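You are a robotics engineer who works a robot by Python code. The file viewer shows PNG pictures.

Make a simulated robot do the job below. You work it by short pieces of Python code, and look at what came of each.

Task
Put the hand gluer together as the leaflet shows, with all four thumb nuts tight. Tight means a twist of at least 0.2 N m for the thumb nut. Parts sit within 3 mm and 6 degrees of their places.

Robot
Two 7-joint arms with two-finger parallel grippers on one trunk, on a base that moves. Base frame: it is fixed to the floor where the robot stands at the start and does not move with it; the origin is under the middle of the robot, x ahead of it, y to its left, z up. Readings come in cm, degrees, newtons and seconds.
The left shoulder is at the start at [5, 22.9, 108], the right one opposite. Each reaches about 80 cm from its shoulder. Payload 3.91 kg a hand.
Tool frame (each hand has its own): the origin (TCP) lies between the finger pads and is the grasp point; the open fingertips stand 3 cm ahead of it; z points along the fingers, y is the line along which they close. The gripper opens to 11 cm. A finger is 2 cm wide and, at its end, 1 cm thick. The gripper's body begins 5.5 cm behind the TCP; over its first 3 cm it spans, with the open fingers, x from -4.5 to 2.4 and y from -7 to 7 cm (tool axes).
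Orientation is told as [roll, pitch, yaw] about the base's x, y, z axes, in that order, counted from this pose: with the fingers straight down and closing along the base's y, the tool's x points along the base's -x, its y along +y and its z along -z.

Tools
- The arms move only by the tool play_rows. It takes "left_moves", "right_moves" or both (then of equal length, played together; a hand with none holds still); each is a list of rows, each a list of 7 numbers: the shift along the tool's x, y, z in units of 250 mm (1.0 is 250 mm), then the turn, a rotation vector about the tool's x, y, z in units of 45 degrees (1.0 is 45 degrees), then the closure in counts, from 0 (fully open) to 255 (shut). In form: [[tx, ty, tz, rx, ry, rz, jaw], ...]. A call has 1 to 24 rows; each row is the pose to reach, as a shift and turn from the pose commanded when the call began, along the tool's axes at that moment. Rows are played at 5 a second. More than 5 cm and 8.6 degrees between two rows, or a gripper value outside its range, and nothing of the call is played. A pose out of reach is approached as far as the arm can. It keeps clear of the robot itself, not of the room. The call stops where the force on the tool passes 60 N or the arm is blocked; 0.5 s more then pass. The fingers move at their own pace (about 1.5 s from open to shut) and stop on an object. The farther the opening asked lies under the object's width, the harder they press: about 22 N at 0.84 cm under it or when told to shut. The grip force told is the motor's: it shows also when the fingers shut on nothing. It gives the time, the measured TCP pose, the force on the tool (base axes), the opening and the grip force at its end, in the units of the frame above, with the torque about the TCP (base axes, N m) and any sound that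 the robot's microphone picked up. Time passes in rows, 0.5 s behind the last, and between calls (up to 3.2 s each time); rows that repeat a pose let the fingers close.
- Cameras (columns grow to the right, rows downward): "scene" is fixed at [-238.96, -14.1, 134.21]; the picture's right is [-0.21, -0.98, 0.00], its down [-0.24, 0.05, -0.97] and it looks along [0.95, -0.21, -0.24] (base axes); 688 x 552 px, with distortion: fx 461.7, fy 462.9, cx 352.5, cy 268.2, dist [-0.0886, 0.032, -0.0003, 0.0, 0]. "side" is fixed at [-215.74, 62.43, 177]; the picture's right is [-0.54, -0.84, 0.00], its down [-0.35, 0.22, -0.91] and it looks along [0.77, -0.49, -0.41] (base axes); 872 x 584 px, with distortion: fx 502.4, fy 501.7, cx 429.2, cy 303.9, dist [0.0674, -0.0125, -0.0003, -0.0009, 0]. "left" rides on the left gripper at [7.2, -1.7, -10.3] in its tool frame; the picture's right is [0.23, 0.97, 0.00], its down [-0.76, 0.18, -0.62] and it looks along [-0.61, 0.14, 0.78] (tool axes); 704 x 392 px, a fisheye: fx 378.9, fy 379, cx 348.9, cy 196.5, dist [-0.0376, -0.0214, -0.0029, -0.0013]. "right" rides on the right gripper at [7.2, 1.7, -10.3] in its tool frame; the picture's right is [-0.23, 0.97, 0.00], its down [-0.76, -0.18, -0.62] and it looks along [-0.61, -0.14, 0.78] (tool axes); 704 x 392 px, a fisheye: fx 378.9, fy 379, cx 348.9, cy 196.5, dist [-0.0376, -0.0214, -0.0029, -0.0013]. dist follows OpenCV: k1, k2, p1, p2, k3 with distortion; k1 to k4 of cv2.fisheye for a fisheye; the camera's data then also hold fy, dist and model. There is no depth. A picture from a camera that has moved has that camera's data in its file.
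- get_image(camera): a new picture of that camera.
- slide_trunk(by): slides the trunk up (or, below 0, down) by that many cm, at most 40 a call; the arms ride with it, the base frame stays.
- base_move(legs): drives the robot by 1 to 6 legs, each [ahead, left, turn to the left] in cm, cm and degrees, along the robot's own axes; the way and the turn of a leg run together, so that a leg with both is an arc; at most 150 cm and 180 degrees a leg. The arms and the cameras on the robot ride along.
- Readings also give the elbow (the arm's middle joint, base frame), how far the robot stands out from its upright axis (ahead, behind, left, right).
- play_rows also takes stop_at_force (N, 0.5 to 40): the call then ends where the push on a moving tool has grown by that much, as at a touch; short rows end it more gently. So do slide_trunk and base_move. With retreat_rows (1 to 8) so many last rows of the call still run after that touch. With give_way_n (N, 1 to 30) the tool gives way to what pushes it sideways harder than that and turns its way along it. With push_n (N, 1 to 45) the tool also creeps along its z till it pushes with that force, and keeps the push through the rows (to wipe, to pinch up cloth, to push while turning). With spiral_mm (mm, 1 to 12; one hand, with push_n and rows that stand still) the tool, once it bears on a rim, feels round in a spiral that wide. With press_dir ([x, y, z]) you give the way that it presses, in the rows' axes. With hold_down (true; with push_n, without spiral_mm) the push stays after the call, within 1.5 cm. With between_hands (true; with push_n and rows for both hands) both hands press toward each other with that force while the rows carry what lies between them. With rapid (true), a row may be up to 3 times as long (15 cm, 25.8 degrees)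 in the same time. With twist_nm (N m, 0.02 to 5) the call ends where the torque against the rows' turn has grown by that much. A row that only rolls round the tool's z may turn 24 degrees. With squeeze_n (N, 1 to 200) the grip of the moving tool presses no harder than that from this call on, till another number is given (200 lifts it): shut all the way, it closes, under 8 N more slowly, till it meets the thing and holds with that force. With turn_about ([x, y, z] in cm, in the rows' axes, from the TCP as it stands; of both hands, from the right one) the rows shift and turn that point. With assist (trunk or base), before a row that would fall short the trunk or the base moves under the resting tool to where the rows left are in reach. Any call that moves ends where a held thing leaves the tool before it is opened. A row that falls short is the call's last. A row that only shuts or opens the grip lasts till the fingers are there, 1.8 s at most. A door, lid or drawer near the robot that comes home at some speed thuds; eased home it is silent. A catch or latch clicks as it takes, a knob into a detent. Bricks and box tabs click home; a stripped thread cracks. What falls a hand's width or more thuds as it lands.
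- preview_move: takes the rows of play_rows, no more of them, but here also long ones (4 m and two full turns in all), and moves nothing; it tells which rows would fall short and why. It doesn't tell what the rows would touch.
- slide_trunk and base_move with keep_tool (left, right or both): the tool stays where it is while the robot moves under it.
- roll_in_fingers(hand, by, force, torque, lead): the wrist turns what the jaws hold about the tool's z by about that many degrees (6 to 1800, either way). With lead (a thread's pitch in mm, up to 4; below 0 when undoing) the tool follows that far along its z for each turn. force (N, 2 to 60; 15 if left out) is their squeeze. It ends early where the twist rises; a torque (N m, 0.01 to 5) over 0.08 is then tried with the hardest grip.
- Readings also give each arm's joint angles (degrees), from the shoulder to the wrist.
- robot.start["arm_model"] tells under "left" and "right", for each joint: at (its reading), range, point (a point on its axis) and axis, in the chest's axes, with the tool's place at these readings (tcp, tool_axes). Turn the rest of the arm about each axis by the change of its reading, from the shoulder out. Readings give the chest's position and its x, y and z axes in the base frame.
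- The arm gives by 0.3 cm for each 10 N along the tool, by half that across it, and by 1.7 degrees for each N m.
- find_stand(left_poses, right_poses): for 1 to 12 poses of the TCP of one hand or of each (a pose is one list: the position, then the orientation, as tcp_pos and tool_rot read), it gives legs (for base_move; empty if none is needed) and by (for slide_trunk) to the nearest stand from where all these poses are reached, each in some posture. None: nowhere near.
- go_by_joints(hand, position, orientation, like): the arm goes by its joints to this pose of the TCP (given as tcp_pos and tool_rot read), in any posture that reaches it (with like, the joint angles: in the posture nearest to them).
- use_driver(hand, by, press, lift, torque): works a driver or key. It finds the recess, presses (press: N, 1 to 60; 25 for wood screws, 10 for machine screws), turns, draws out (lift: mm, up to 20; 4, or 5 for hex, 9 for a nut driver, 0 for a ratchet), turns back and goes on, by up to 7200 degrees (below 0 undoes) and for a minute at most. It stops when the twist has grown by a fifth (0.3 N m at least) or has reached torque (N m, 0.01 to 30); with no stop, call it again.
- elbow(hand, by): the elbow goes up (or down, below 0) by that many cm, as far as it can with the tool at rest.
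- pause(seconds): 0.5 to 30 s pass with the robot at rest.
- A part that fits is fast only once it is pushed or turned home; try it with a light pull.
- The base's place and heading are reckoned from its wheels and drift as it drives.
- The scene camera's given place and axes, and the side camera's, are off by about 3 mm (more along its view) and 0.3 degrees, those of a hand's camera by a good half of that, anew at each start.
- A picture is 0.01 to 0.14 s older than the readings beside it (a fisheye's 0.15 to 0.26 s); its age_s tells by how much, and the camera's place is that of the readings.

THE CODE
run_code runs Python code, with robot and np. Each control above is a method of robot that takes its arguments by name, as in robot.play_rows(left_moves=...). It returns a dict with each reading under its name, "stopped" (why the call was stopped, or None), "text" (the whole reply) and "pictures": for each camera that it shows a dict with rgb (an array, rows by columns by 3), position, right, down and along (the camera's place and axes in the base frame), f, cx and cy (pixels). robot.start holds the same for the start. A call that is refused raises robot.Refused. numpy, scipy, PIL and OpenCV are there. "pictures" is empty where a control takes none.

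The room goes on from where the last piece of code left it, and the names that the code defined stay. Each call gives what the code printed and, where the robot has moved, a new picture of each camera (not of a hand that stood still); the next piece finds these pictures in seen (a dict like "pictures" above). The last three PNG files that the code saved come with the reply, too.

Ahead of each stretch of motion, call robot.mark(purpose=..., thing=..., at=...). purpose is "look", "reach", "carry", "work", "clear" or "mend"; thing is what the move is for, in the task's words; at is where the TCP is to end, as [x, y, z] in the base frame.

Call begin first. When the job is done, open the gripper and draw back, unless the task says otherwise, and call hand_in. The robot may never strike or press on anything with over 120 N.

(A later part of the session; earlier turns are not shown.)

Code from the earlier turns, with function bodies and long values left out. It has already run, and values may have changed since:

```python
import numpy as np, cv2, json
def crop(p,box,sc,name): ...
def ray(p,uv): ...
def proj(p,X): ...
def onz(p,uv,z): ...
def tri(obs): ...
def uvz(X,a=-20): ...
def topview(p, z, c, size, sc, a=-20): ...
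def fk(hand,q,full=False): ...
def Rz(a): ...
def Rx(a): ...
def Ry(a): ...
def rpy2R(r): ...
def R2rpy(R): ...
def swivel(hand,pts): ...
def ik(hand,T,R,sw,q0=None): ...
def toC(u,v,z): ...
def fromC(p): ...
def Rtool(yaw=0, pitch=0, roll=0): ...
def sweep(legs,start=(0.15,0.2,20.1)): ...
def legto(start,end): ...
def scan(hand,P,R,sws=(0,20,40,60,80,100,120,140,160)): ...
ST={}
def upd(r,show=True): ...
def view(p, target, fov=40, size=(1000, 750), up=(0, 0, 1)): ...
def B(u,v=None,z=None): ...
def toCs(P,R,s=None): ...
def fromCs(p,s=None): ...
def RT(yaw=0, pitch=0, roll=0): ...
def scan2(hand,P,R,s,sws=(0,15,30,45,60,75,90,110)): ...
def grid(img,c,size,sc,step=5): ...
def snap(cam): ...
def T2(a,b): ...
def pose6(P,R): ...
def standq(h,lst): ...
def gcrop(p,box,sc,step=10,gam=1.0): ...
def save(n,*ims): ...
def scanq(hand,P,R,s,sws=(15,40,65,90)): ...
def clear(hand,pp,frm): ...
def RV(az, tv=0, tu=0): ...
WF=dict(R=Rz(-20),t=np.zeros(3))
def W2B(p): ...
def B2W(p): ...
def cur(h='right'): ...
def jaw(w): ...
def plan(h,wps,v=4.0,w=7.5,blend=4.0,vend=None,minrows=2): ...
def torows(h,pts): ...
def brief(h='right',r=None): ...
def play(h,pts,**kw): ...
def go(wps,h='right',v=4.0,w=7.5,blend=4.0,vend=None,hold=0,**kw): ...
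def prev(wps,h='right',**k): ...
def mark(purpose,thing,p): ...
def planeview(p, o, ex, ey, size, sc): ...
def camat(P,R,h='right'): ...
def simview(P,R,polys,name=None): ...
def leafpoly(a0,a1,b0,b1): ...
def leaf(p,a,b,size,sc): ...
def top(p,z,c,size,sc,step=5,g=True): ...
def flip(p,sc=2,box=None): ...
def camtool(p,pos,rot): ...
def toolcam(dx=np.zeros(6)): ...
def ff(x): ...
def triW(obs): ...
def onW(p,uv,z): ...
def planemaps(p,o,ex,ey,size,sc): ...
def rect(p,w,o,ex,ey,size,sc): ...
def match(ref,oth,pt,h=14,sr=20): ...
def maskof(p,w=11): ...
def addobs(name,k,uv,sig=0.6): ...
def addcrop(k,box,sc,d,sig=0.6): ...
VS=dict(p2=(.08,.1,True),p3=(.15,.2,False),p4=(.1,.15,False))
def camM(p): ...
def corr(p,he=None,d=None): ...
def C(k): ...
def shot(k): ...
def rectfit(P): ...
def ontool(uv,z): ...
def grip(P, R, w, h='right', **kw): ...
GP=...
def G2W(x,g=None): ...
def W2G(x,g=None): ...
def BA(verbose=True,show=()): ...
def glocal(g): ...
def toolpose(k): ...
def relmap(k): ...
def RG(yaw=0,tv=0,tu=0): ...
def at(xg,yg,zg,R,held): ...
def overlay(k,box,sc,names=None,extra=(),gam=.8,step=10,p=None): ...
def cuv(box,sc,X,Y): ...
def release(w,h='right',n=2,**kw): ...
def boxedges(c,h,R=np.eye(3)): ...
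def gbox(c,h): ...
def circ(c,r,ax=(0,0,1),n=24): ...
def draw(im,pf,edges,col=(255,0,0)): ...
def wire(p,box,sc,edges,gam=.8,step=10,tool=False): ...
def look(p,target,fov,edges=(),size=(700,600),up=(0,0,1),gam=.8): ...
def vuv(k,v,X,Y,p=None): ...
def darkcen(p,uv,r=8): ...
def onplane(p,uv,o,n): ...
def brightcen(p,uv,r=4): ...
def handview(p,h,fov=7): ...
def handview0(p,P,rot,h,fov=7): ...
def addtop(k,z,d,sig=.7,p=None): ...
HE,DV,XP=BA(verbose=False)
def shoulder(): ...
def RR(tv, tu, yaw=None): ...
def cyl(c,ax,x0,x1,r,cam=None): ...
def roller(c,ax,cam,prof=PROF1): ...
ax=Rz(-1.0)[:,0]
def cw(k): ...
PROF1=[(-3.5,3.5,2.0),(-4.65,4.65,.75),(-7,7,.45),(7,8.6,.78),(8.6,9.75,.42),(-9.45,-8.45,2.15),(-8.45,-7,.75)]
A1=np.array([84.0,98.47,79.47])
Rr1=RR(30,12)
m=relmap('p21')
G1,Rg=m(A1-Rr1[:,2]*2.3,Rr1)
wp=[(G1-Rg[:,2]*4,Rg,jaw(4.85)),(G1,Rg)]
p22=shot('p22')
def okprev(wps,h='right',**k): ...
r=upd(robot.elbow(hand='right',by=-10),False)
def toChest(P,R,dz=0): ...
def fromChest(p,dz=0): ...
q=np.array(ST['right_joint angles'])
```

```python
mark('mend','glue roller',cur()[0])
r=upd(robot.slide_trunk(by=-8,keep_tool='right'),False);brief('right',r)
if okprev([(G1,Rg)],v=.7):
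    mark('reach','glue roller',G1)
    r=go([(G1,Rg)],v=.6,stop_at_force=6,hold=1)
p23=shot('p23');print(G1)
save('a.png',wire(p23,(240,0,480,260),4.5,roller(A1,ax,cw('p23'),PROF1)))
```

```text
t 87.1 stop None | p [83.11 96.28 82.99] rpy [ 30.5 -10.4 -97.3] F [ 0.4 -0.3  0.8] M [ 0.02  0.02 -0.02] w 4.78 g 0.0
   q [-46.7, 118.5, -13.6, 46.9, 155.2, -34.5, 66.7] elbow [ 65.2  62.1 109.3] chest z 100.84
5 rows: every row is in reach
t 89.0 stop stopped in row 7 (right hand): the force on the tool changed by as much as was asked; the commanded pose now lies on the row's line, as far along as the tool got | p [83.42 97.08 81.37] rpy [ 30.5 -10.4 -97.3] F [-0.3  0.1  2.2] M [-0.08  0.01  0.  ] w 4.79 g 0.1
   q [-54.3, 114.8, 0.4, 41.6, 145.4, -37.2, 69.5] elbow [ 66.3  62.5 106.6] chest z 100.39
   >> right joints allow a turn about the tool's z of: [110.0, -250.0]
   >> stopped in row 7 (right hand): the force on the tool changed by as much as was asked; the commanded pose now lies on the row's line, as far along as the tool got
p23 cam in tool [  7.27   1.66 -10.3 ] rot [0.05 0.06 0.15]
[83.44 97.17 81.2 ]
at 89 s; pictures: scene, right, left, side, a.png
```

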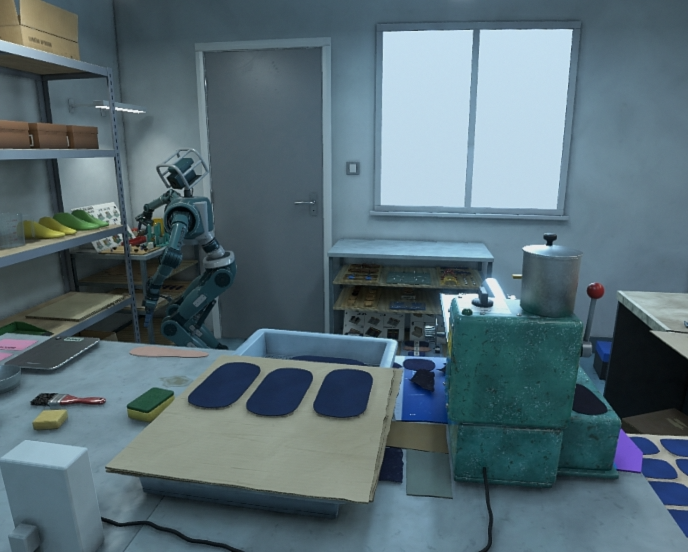

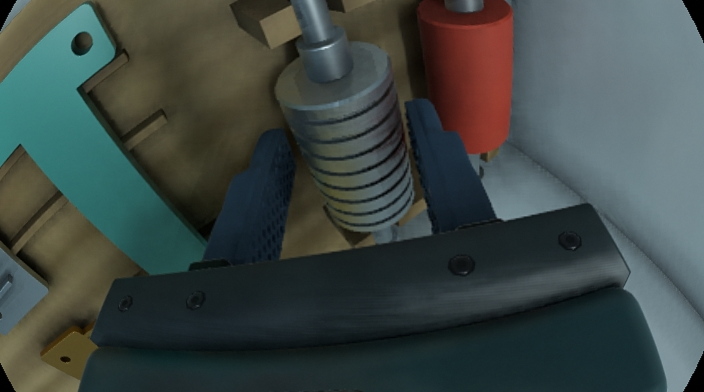

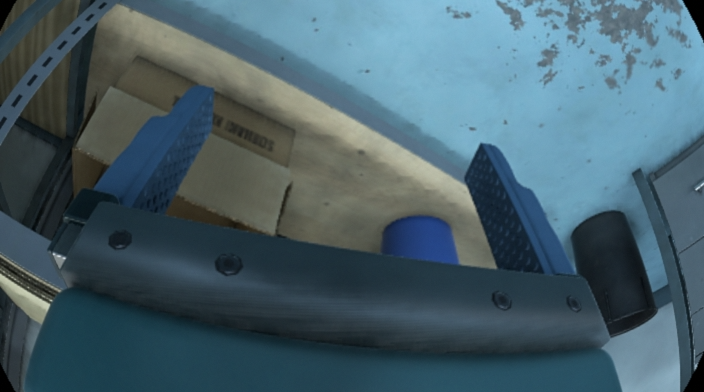

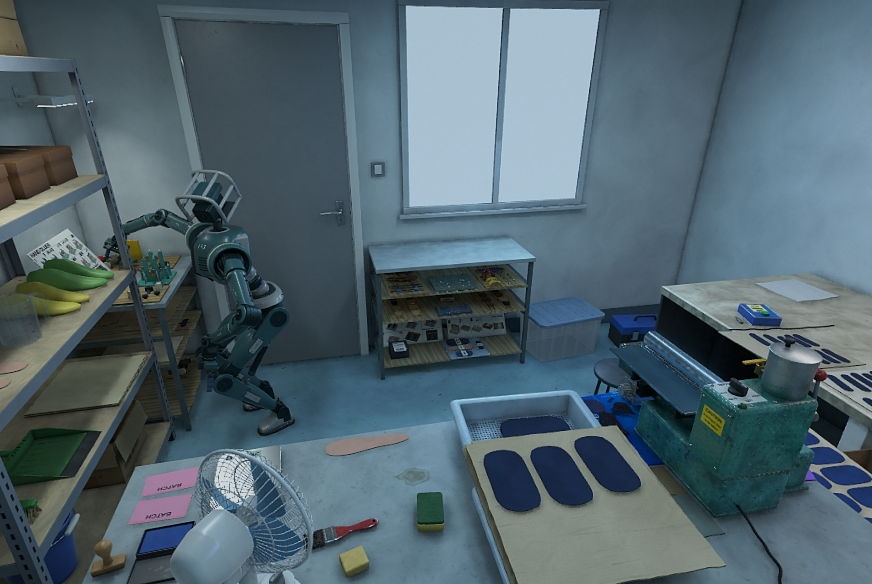

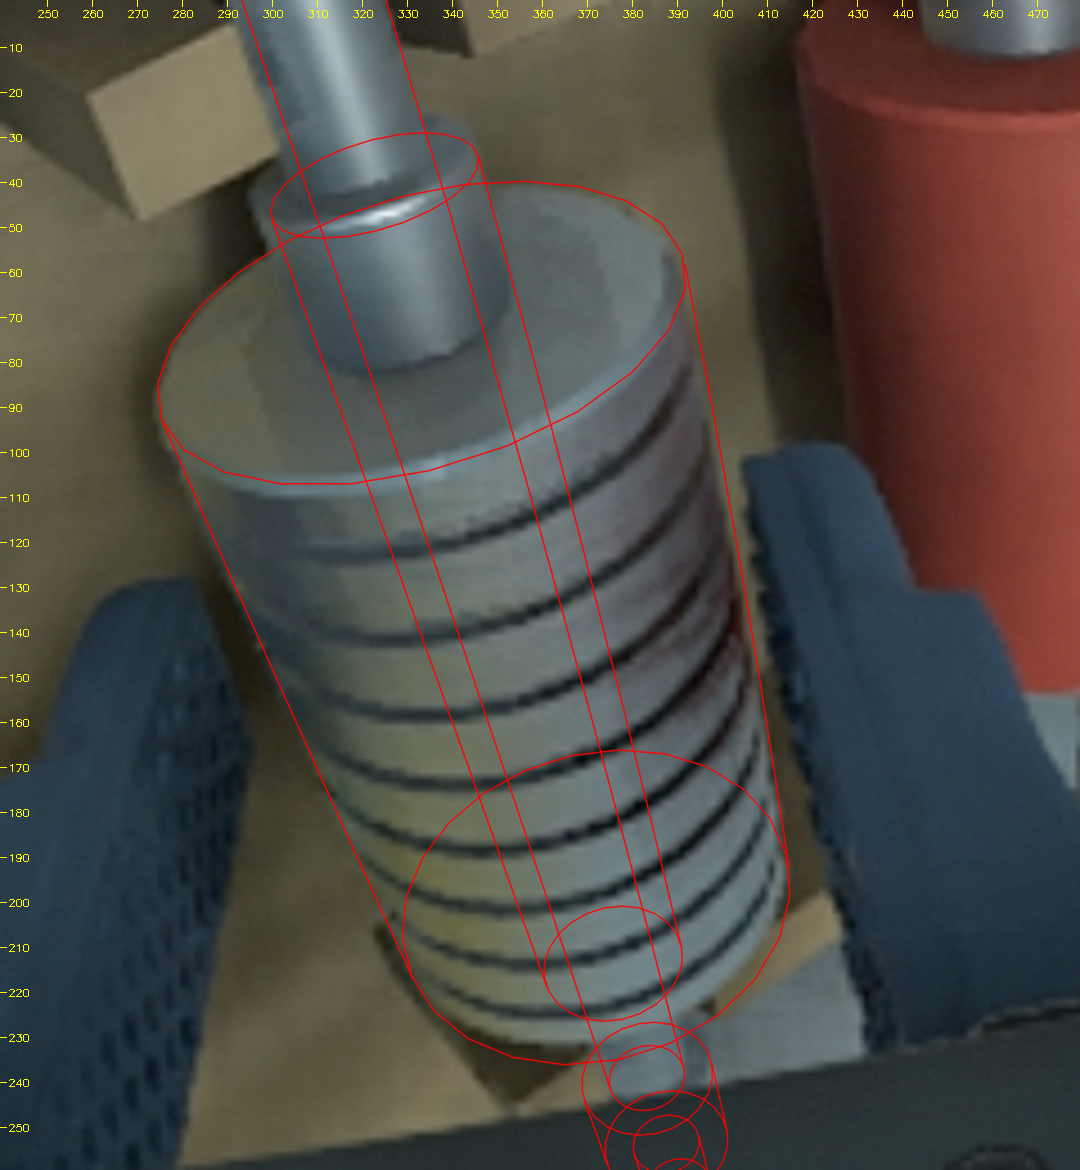

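```python
p,R=cur();mark('reach','glue roller',p+R[:,2]*.15)
play('right',[(p,R,jaw(4.25)),(p+R[:,2]*.15,R,jaw(4.2)),(p+R[:,2]*.15,R,jaw(3.0)),(p+R[:,2]*.15,R,jaw(3.0))])
p24=shot('p24');pg,Rgp=cur()
mark('carry','glue roller',pg+[0,0,26])
r=upd(robot.slide_trunk(by=26),False);brief('right',r)
p25=shot('p25')
save('a.png',gcrop(p24,(240,0,480,260),3.3),gcrop(p25,(240,0,480,260),3.3))
```

```text
t 90.4 stop None | p [83.54 97.33 81.39] rpy [ 31.  -10.5 -97.4] F [-1.1  3.4  3.9] M [ 0.08 -0.    0.01] w 3.97 g 19.6
   q [-54.8, 114.7, 1.0, 41.3, 145.6, -36.9, 69.2] elbow [ 66.4  62.5 106.8] chest z 100.39
   >> right_mean force: [0.41, 3.23, 3.28]
   >> right joints allow a turn about the tool's z of: [110.0, -250.0]
p24 cam in tool [  7.45   1.67 -10.42] rot [ 0.12  0.23 -0.01]
t 94.2 stop None | p [ 83.43  97.19 106.96] rpy [ 30.4 -10.5 -97.1] F [ 0.7 -0.4 -3.4] M [-0.01 -0.    0.01] w 3.97 g 19.7
   q [-55.7, 114.4, 2.8, 40.6, 144.2, -37.9, 69.6] elbow [ 66.3  62.6 132.2] chest z 126.55
p25 cam in tool [  7.08   1.83 -10.31] rot [0.19 0.07 0.37]
at 94 s; pictures: scene, right, left, side, a.png
```

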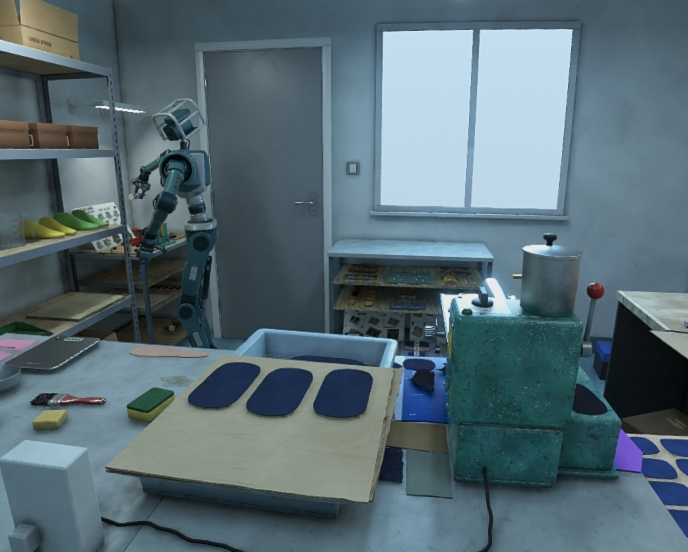

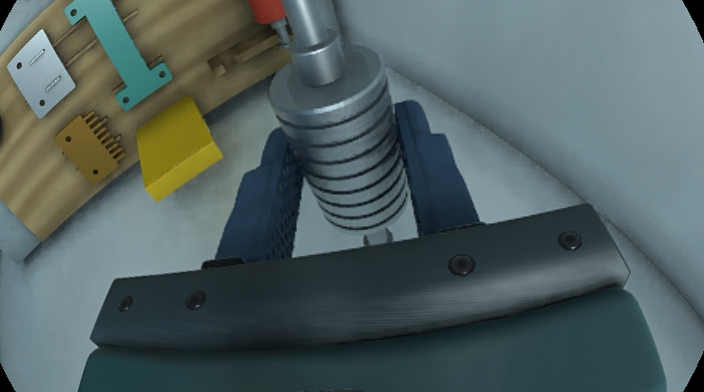

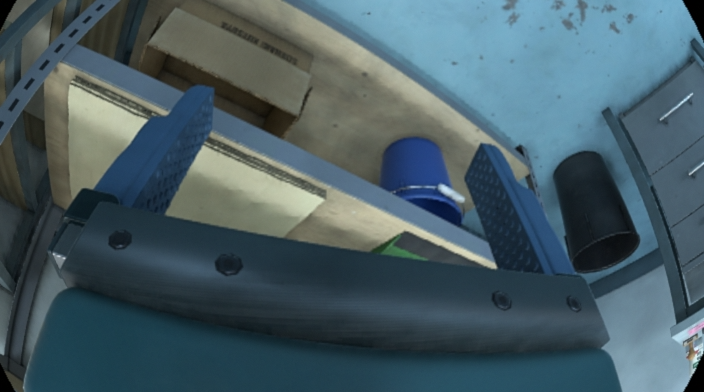

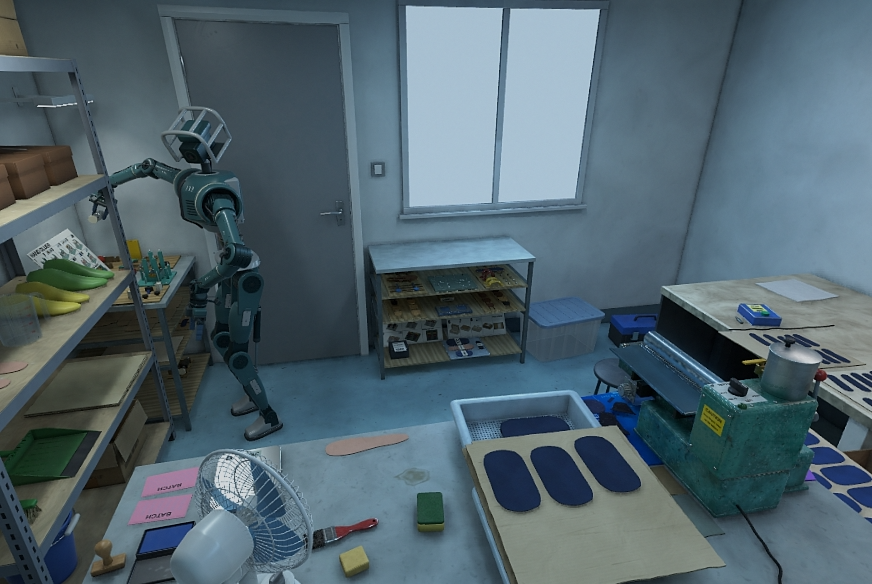

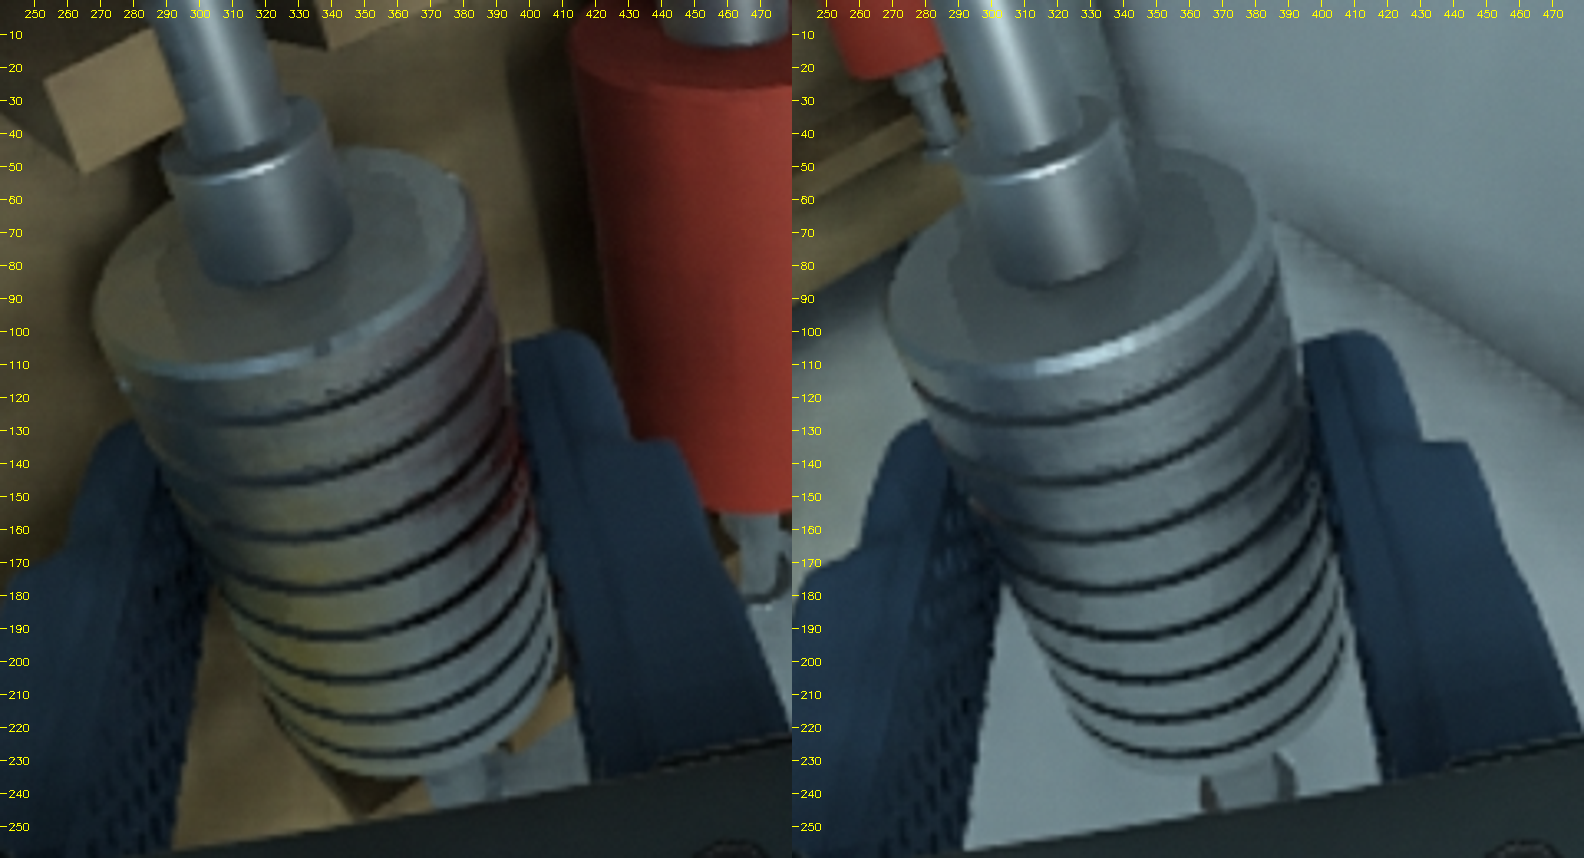

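```python
from scipy.ndimage import map_coordinates
from scipy.optimize import minimize
g=cv2.cvtColor(p25['rgb'],cv2.COLOR_RGB2GRAY).astype(float);gd=(cv2.GaussianBlur(g,(0,0),.7)+2)/(cv2.GaussianBlur(g,(0,0),3)+2)
tcam=toolcam(HE)
def ringpts(x):
    cx,cy,cz,tilt,pitch=x;a=np.radians(tilt);axv=np.array([-np.cos(a),0,np.sin(a)]);up=np.array([-np.sin(a),0,-np.cos(a)])
    th=np.radians(np.linspace(-55,65,25))
    return np.concatenate([np.array([cx,cy,cz])+axv*(i-3.5)*pitch+2.0*(np.cos(th)[:,None]*up+np.sin(th)[:,None]*[0,1,0]) for i in range(8)])
def cost(x):
    uv=proj(tcam,ringpts(x));return map_coordinates(gd,[uv[:,1],uv[:,0]],order=1).mean()
a_t=Rgp.T@ax;c_t=Rgp.T@(A1-pg);print('expected',c_t,np.degrees(np.arctan2(a_t[2],-a_t[0])))
best=min((minimize(cost,[cx,0,cz,12,0.76],method='Nelder-Mead',options=dict(xatol=1e-3,fatol=1e-5,maxiter=3000,initial_simplex=np.array([cx,0,cz,12,0.76])+np.vstack([np.zeros(5),np.diag([.08,.05,.1,1,.015])]))) for cx in(-.2,0,.2) for cz in(2.1,2.4)),key=lambda s:s.fun)
print(np.round(best.x,3).tolist(),best.fun)
cx,cy,cz,tilt,_=best.x;hc=np.array([cx,cy,cz]);hax=np.array([-np.cos(np.radians(tilt)),0,np.sin(np.radians(tilt))])
PROF1=[(-3.4,3.4,2.0),(-4.65,4.65,.8),(-7,7,.5),(7,8.6,.8),(8.6,9.75,.42),(-9.45,-8.45,2.15),(-8.45,-7,.8)]
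im=wire(p25,(240,0,480,260),4.5,roller(hc,hax,tcam['position'],PROF1),tool=True)
for uv in proj(tcam,ringpts(best.x)): cv2.circle(im,tuple(((uv-[240,0]+.5)*4.5).astype(int)),1,(0,255,0),-1)
save('a.png',im)
R=RR(0,tilt)
wp=[(at(4,6,21,RR(8,tilt),hc),RR(8,tilt)),(at(0,0,18,R,hc),R),(at(0,0,7.5,R,hc),R)]
okprev(wp+[(at(0,0,4.3,R,hc),R)],v=3)
```

```text
expected [0.04 0.02 2.28] 12.277350604155531
[-0.257, -0.058, 2.439, 12.504, 0.82] 0.6179159434893733
20 rows: every row is in reach
at 94 s; pictures: scene, side, a.png
```

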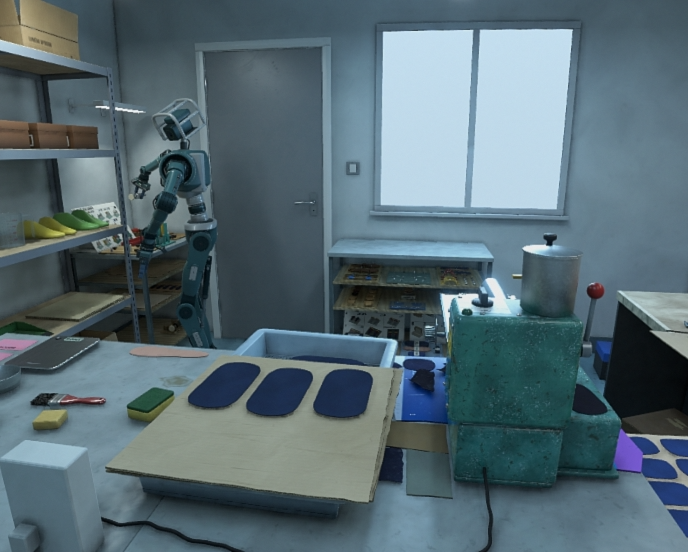

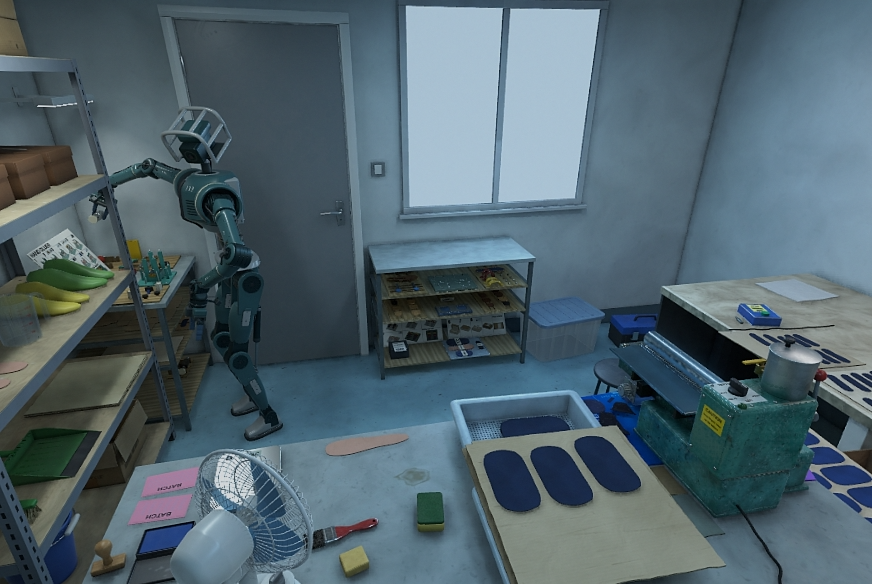

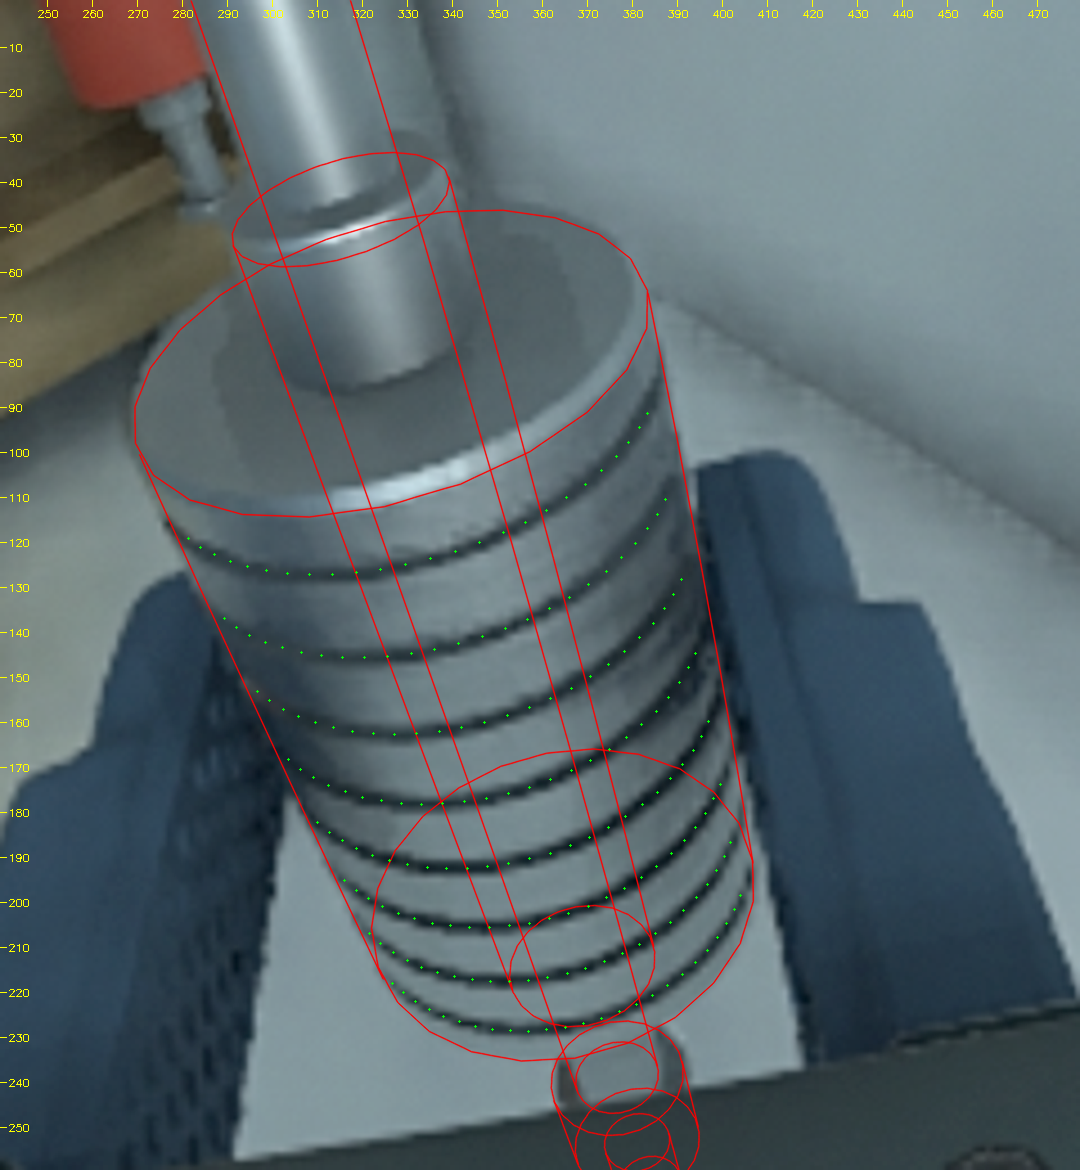

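```python
hc=np.array([-0.06,-0.04,2.26]);tilt=12.3;hax=np.array([-np.cos(np.radians(tilt)),0,np.sin(np.radians(tilt))]);R=RR(0,tilt)
wp=[(at(4,6,21,RR(8,tilt),hc),RR(8,tilt)),(at(0,0,18,R,hc),R),(at(0,0,6.3,R,hc),R)]
mark('carry','glue roller',at(0,0,4.4,R,hc))
r=go(wp,v=3,vend=1.5,blend=2,hold=3)
p26=shot('p26')
save('a.png',overlay('p26',(100,0,600,300),3))
```

```text
t 97.6 stop None | p [56.89 70.54 95.99] rpy [  0.2 -12.  -91.3] F [ 0.4 -0.2 -3.8] M [-0.02 -0.02 -0.02] w 3.97 g 19.7
   q [-35.1, 130.9, -19.3, 122.1, 85.9, -34.0, 157.1] elbow [ 62.   62.  141.7] chest z 126.68
   >> right joints allow a turn about the tool's z of: [20.0, -330.0]
t 100.6 stop None | p [56.74 70.23 85.12] rpy [  0.1 -12.5 -91.3] F [ 0.7  0.7 -3.4] M [ 0.02 -0.02  0.03] w 3.97 g 19.6
   q [-66.4, 117.2, 5.8, 110.6, 67.1, -40.0, 167.4] elbow [ 64.6  64.3 130.4] chest z 126.72
   >> right_mean force: [-0.12, 0.04, -3.93]
   >> right joints allow a turn about the tool's z of: [0.0, -350.0]
p26 cam in tool [  7.28   1.69 -10.57] rot [ 0.19 -0.04  0.08]
at 101 s; pictures: scene, right, side, a.png
```

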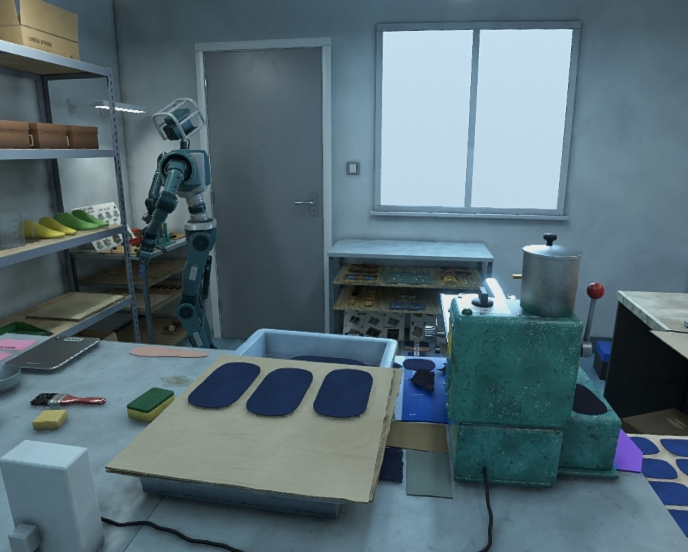

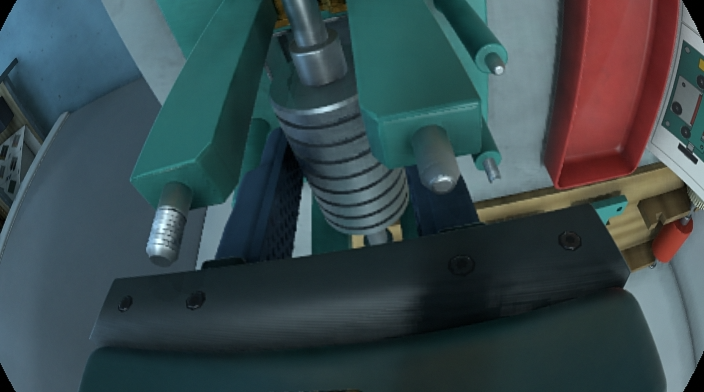

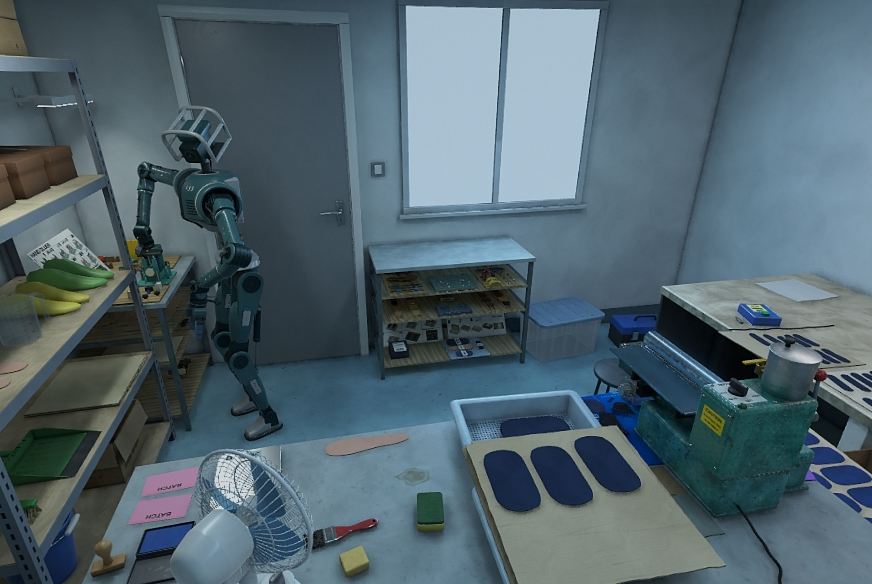

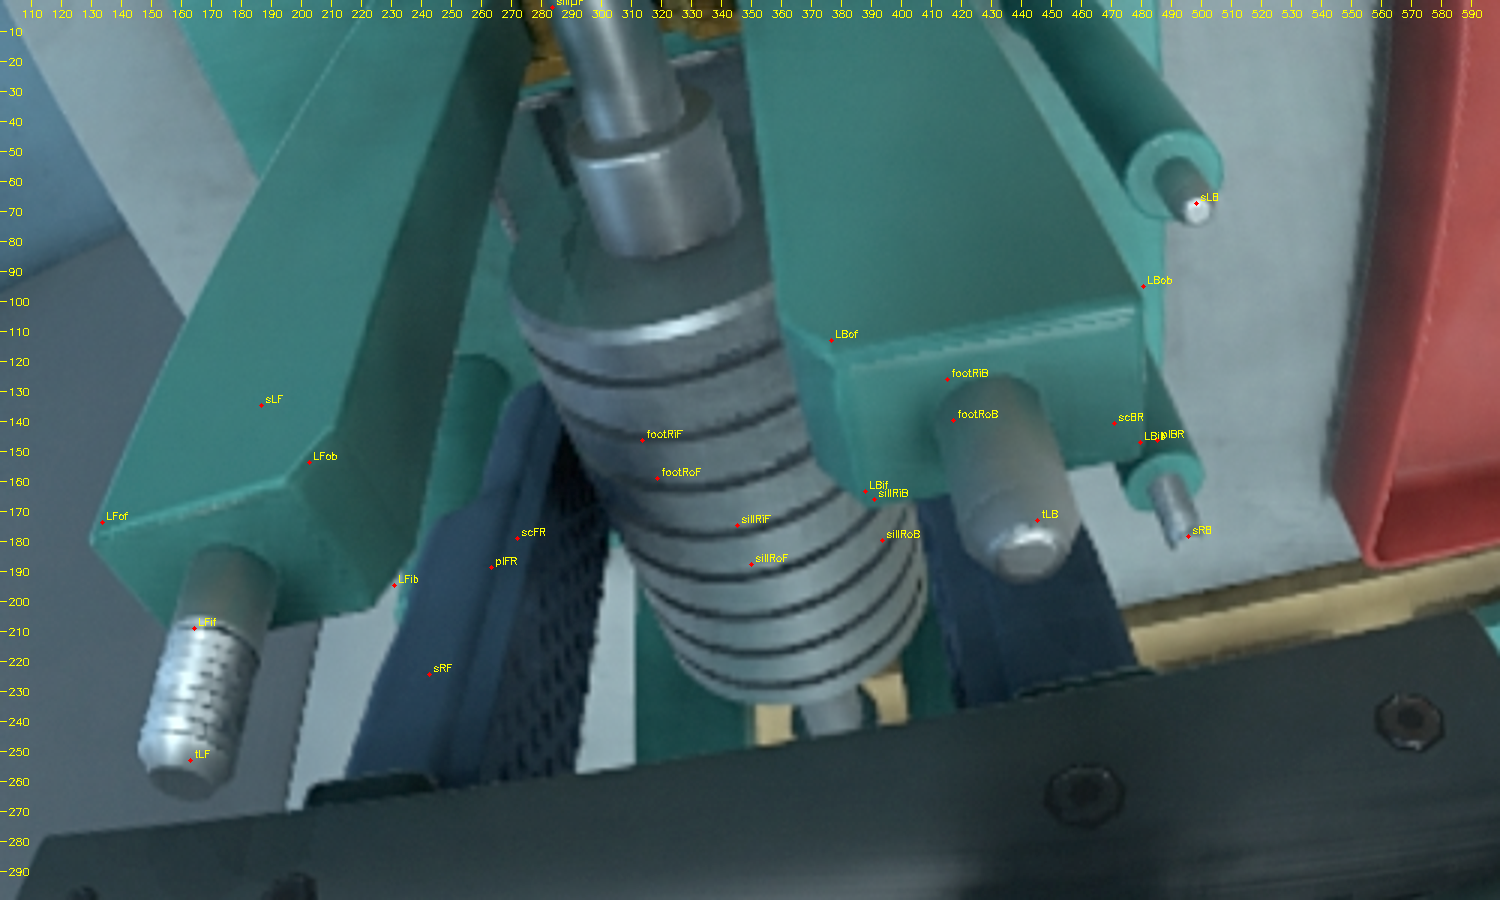

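```python
addcrop('p26',(100,0),3,dict(LFof=(89,541),tLF=(182,782),LBob=(1141,303),LBib=(1143,462),LBof=(838,362),LBif=(866,507),tLB=(1028,545),sLB=(1197,210),sRB=(1185,540),LFob=(290,483)),1.3)
VS['p26']=(.11,.18,False)
HE,DV,XP=BA()
pt,Rt=toolpose('p26');print('tool by picture',pt,R2rpy(Rz(-90)@Rt),'reading',cur()[0],'roller in G',W2G(pt+Rt@hc),Rz(-GP['yaw'])@Rt@hax)
e=gbox((-GP['a'],0,GP['sill']+.75),(1,1.6,.75))+roller(pt+Rt@hc,Rt@hax,cw('p26'),PROF1[:3])
save('a.png',wire(C('p26'),(240,0,440,130),6,e))
m=relmap('p26');R=RR(0,tilt)
w1=m(at(0,0,5.6,R,hc),R);w2=m(at(0,0,4.0,R,hc),R);print(w1[0],w2[0])
okprev([w1,w2],v=.4,blend=.3)
```

```text
he [ 0.05  0.07  0.06 -0.08  0.05  0.09] +- [0.04 0.03 0.07 0.07 0.08 0.08] fing [-0.02  0.95  2.99 -0.    0.07]
{'u': 57.35, 'v': 70.29, 'z': 76.78, 'yaw': -1.23, 'a': 5.81, 't': 0.58, 'yi': 1.52, 'yo': 3.16, 'H': 12.51, 'sill': 2.87, 'hF': 14.03, 'hB': 13.45, 'sx': 2.7, 'sy': 5.81, 'sL': 6.55, 'sR': 7.02, 'rx': -8.82, 'ry': 3.11, 'rh': 6.45, 'px0': -10.77, 'px1': 8.07, 'py': 7.71, 'cx0': -9.61, 'cx1': 6.99, 'cy': 6.6, 'ch': 0.33, 'ys': 1.29} sd [0.04 0.04 0.09 0.1 ]
  p10 [-0.03 -0.01  0.15  0.04 -0.01 -0.09] rms 0.63 []
  p11 [-0.04  0.07 -0.04  0.01  0.    0.1 ] rms 0.90 [('footLoB', [2.1, 2.9])]
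  p12 [-0.15  0.04 -0.   -0.01  0.09 -0.12] rms 0.49 []
  p13 [-0.03 -0.02 -0.03 -0.05  0.07  0.07] rms 0.49 []
  p14 [ 0.05  0.01 -0.02 -0.02 -0.06 -0.04] rms 0.55 []
  p16 [ 0.18 -0.01 -0.09 -0.02 -0.02  0.06] rms 0.43 []
  p17 [ 0.02 -0.07  0.07 -0.09 -0.04  0.01] rms 0.28 []
  p19 [-0.07 -0.07 -0.03 -0.07  0.07  0.01] rms 0.80 []
  p2 [-0.32 -0.22 -0.01 -0.02  0.02 -0.14] rms 0.33 []
  p26 [ 0.01  0.02 -0.13  0.01 -0.08  0.04] rms 0.84 [('LBof', [-2.1, -0.6])]
  p3 [-0.09 -0.18  0.13 -0.   -0.06 -0.05] rms 0.46 [(None, [3.8, -1.1]), (None, [5.1, -1.0])]
  p4 [-0.12 -0.06  0.04 -0.05  0.03  0.01] rms 0.14 []
  p5 [-0.02  0.21 -0.03  0.31 -0.09 -0.02] rms 0.64 []
  p6 [ 0.   -0.06  0.04 -0.03  0.02  0.04] rms 0.27 []
  p7 [-0.03  0.06 -0.04  0.03 -0.01 -0.02] rms 0.33 []
  p9 [ 0.24 -0.06  0.02  0.05  0.04 -0.1 ] rms 0.66 []
tool by picture [56.67 70.28 85.13] [ -0.04 -12.62 -91.35] reading [56.74 70.23 85.12] roller in G [-0.14 -0.07  6.16] [ 1.   -0.    0.01]
[56.89 70.29 84.56] [56.89 70.29 82.96]
8 rows: right hand would fall short: row 3, 4, 5, 6, 7, 8 (row 3: joint 1, 7 at its end (1 is at the shoulder); short by 0.4 cm and 0.0 degrees; another posture of the arm reaches the last pose; with assist the robot looks for a place from which the rows are in reach)
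at 101 s; pictures: scene, side, a.png
```

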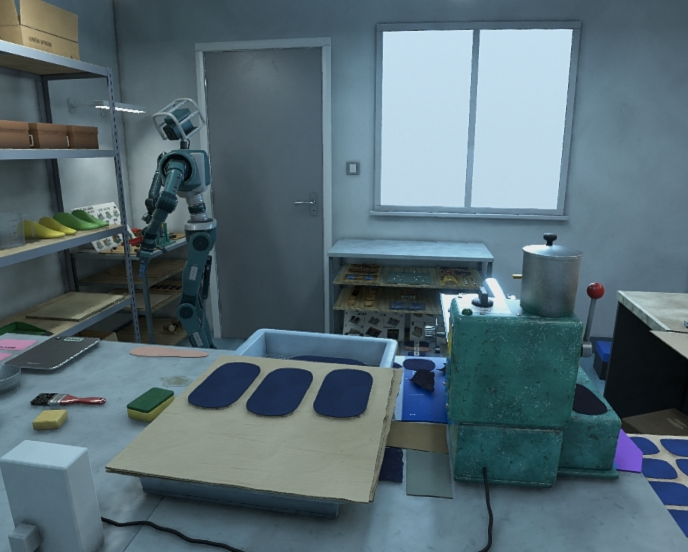

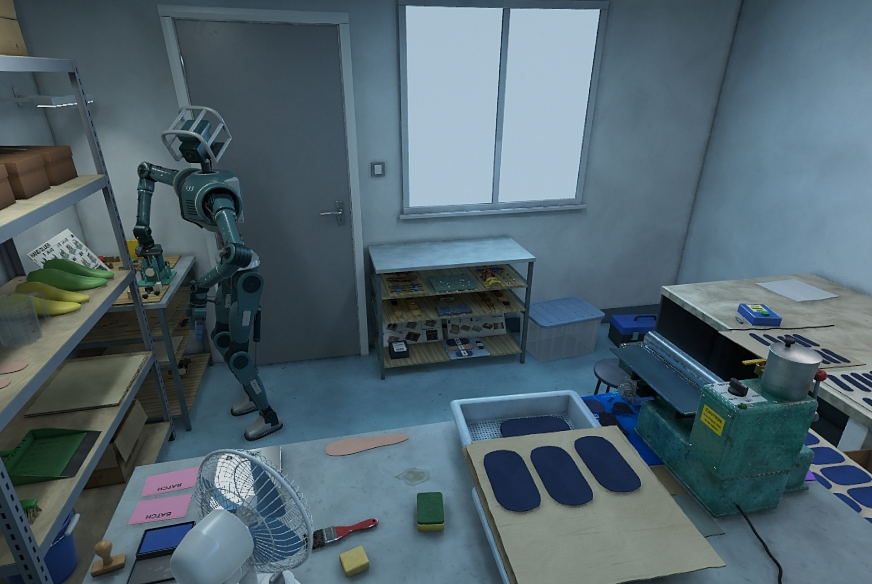

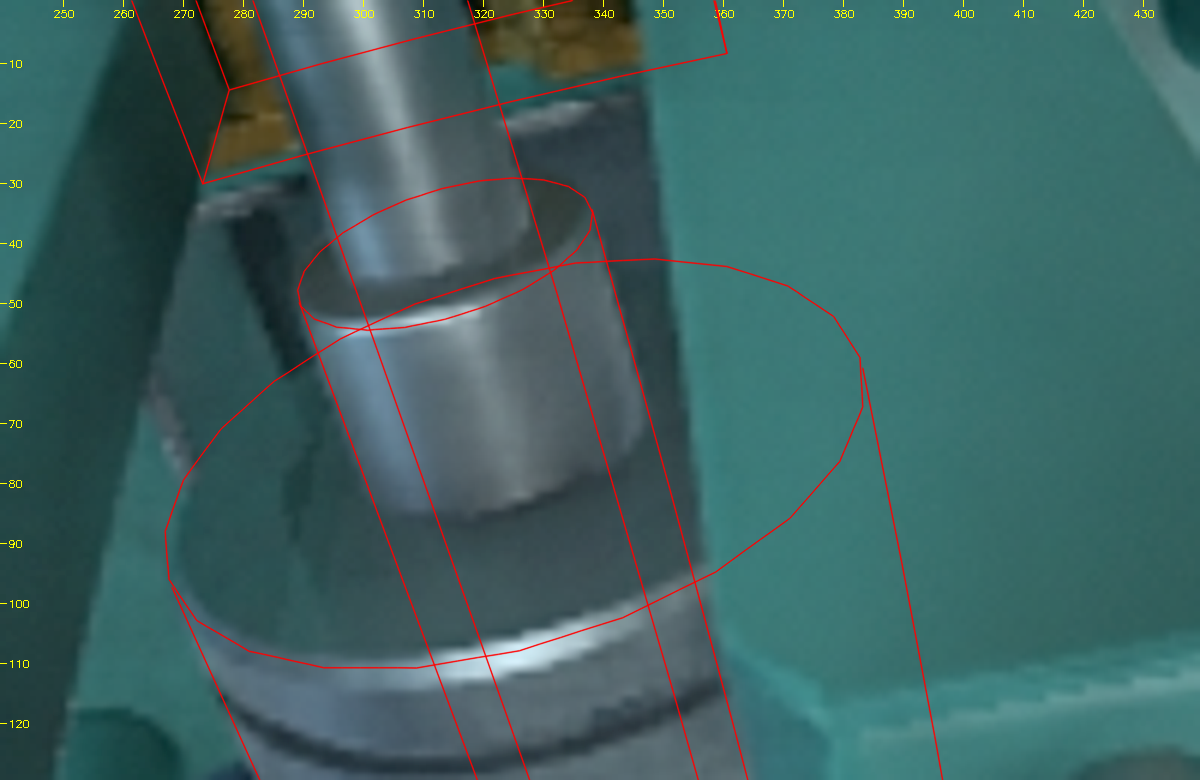

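```python
w1=m(at(0,0,6.3,R,hc),R)
if okprev([w1],v=.4):
    mark('carry','glue roller',w2[0]+[0,0,.3])
    go([w1],v=.4)
    r=upd(robot.slide_trunk(by=-2.4,stop_at_force=6),False);brief('right',r)
p27=shot('p27')
pt,Rt=toolpose('p27');print('roller in G',W2G(pt+Rt@hc),W2G(cur()[0]+cur()[1]@hc))
e=gbox((-GP['a'],0,GP['sill']+.75),(1,1.6,.75))+roller(pt+Rt@hc,Rt@hax,cw('p27'),PROF1[:3])
save('a.png',wire(C('p27'),(240,0,440,130),6,e))
```

```text
3 rows: every row is in reach
t 101.6 stop None | p [56.9  70.41 85.41] rpy [ -0.1 -12.2 -91.2] F [ 0.9  0.  -3.8] M [0.02 0.02 0.  ] w 3.97 g 20.0
   q [-65.3, 116.6, 5.1, 110.4, 68.0, -39.6, 165.8] elbow [ 65.2  63.9 130.5] chest z 126.72
   >> right joints allow a turn about the tool's z of: [10.0, -350.0]
t 103.7 stop the force on the tool changed by as much as was asked; the commanded pose is now the measured one | p [56.77 70.45 83.37] rpy [  0.  -12.  -91.1] F [ 0.5  1.3 -3.1] M [-0.03 -0.05  0.05] w 3.97 g 19.8
   q [-65.0, 116.9, 4.7, 110.5, 68.0, -39.5, 166.1] elbow [ 65.1  63.9 128.9] chest z 124.53
   >> stopped: the force on the tool changed by as much as was asked; the commanded pose is now the measured one
p27 cam in tool [  6.98   1.74 -10.3 ] rot [ 0.15 -0.12  0.22]
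roller in G [0.22 0.16 4.33] [-0.06  0.11  4.4 ]
at 104 s; pictures: scene, right, left, side, a.png
```

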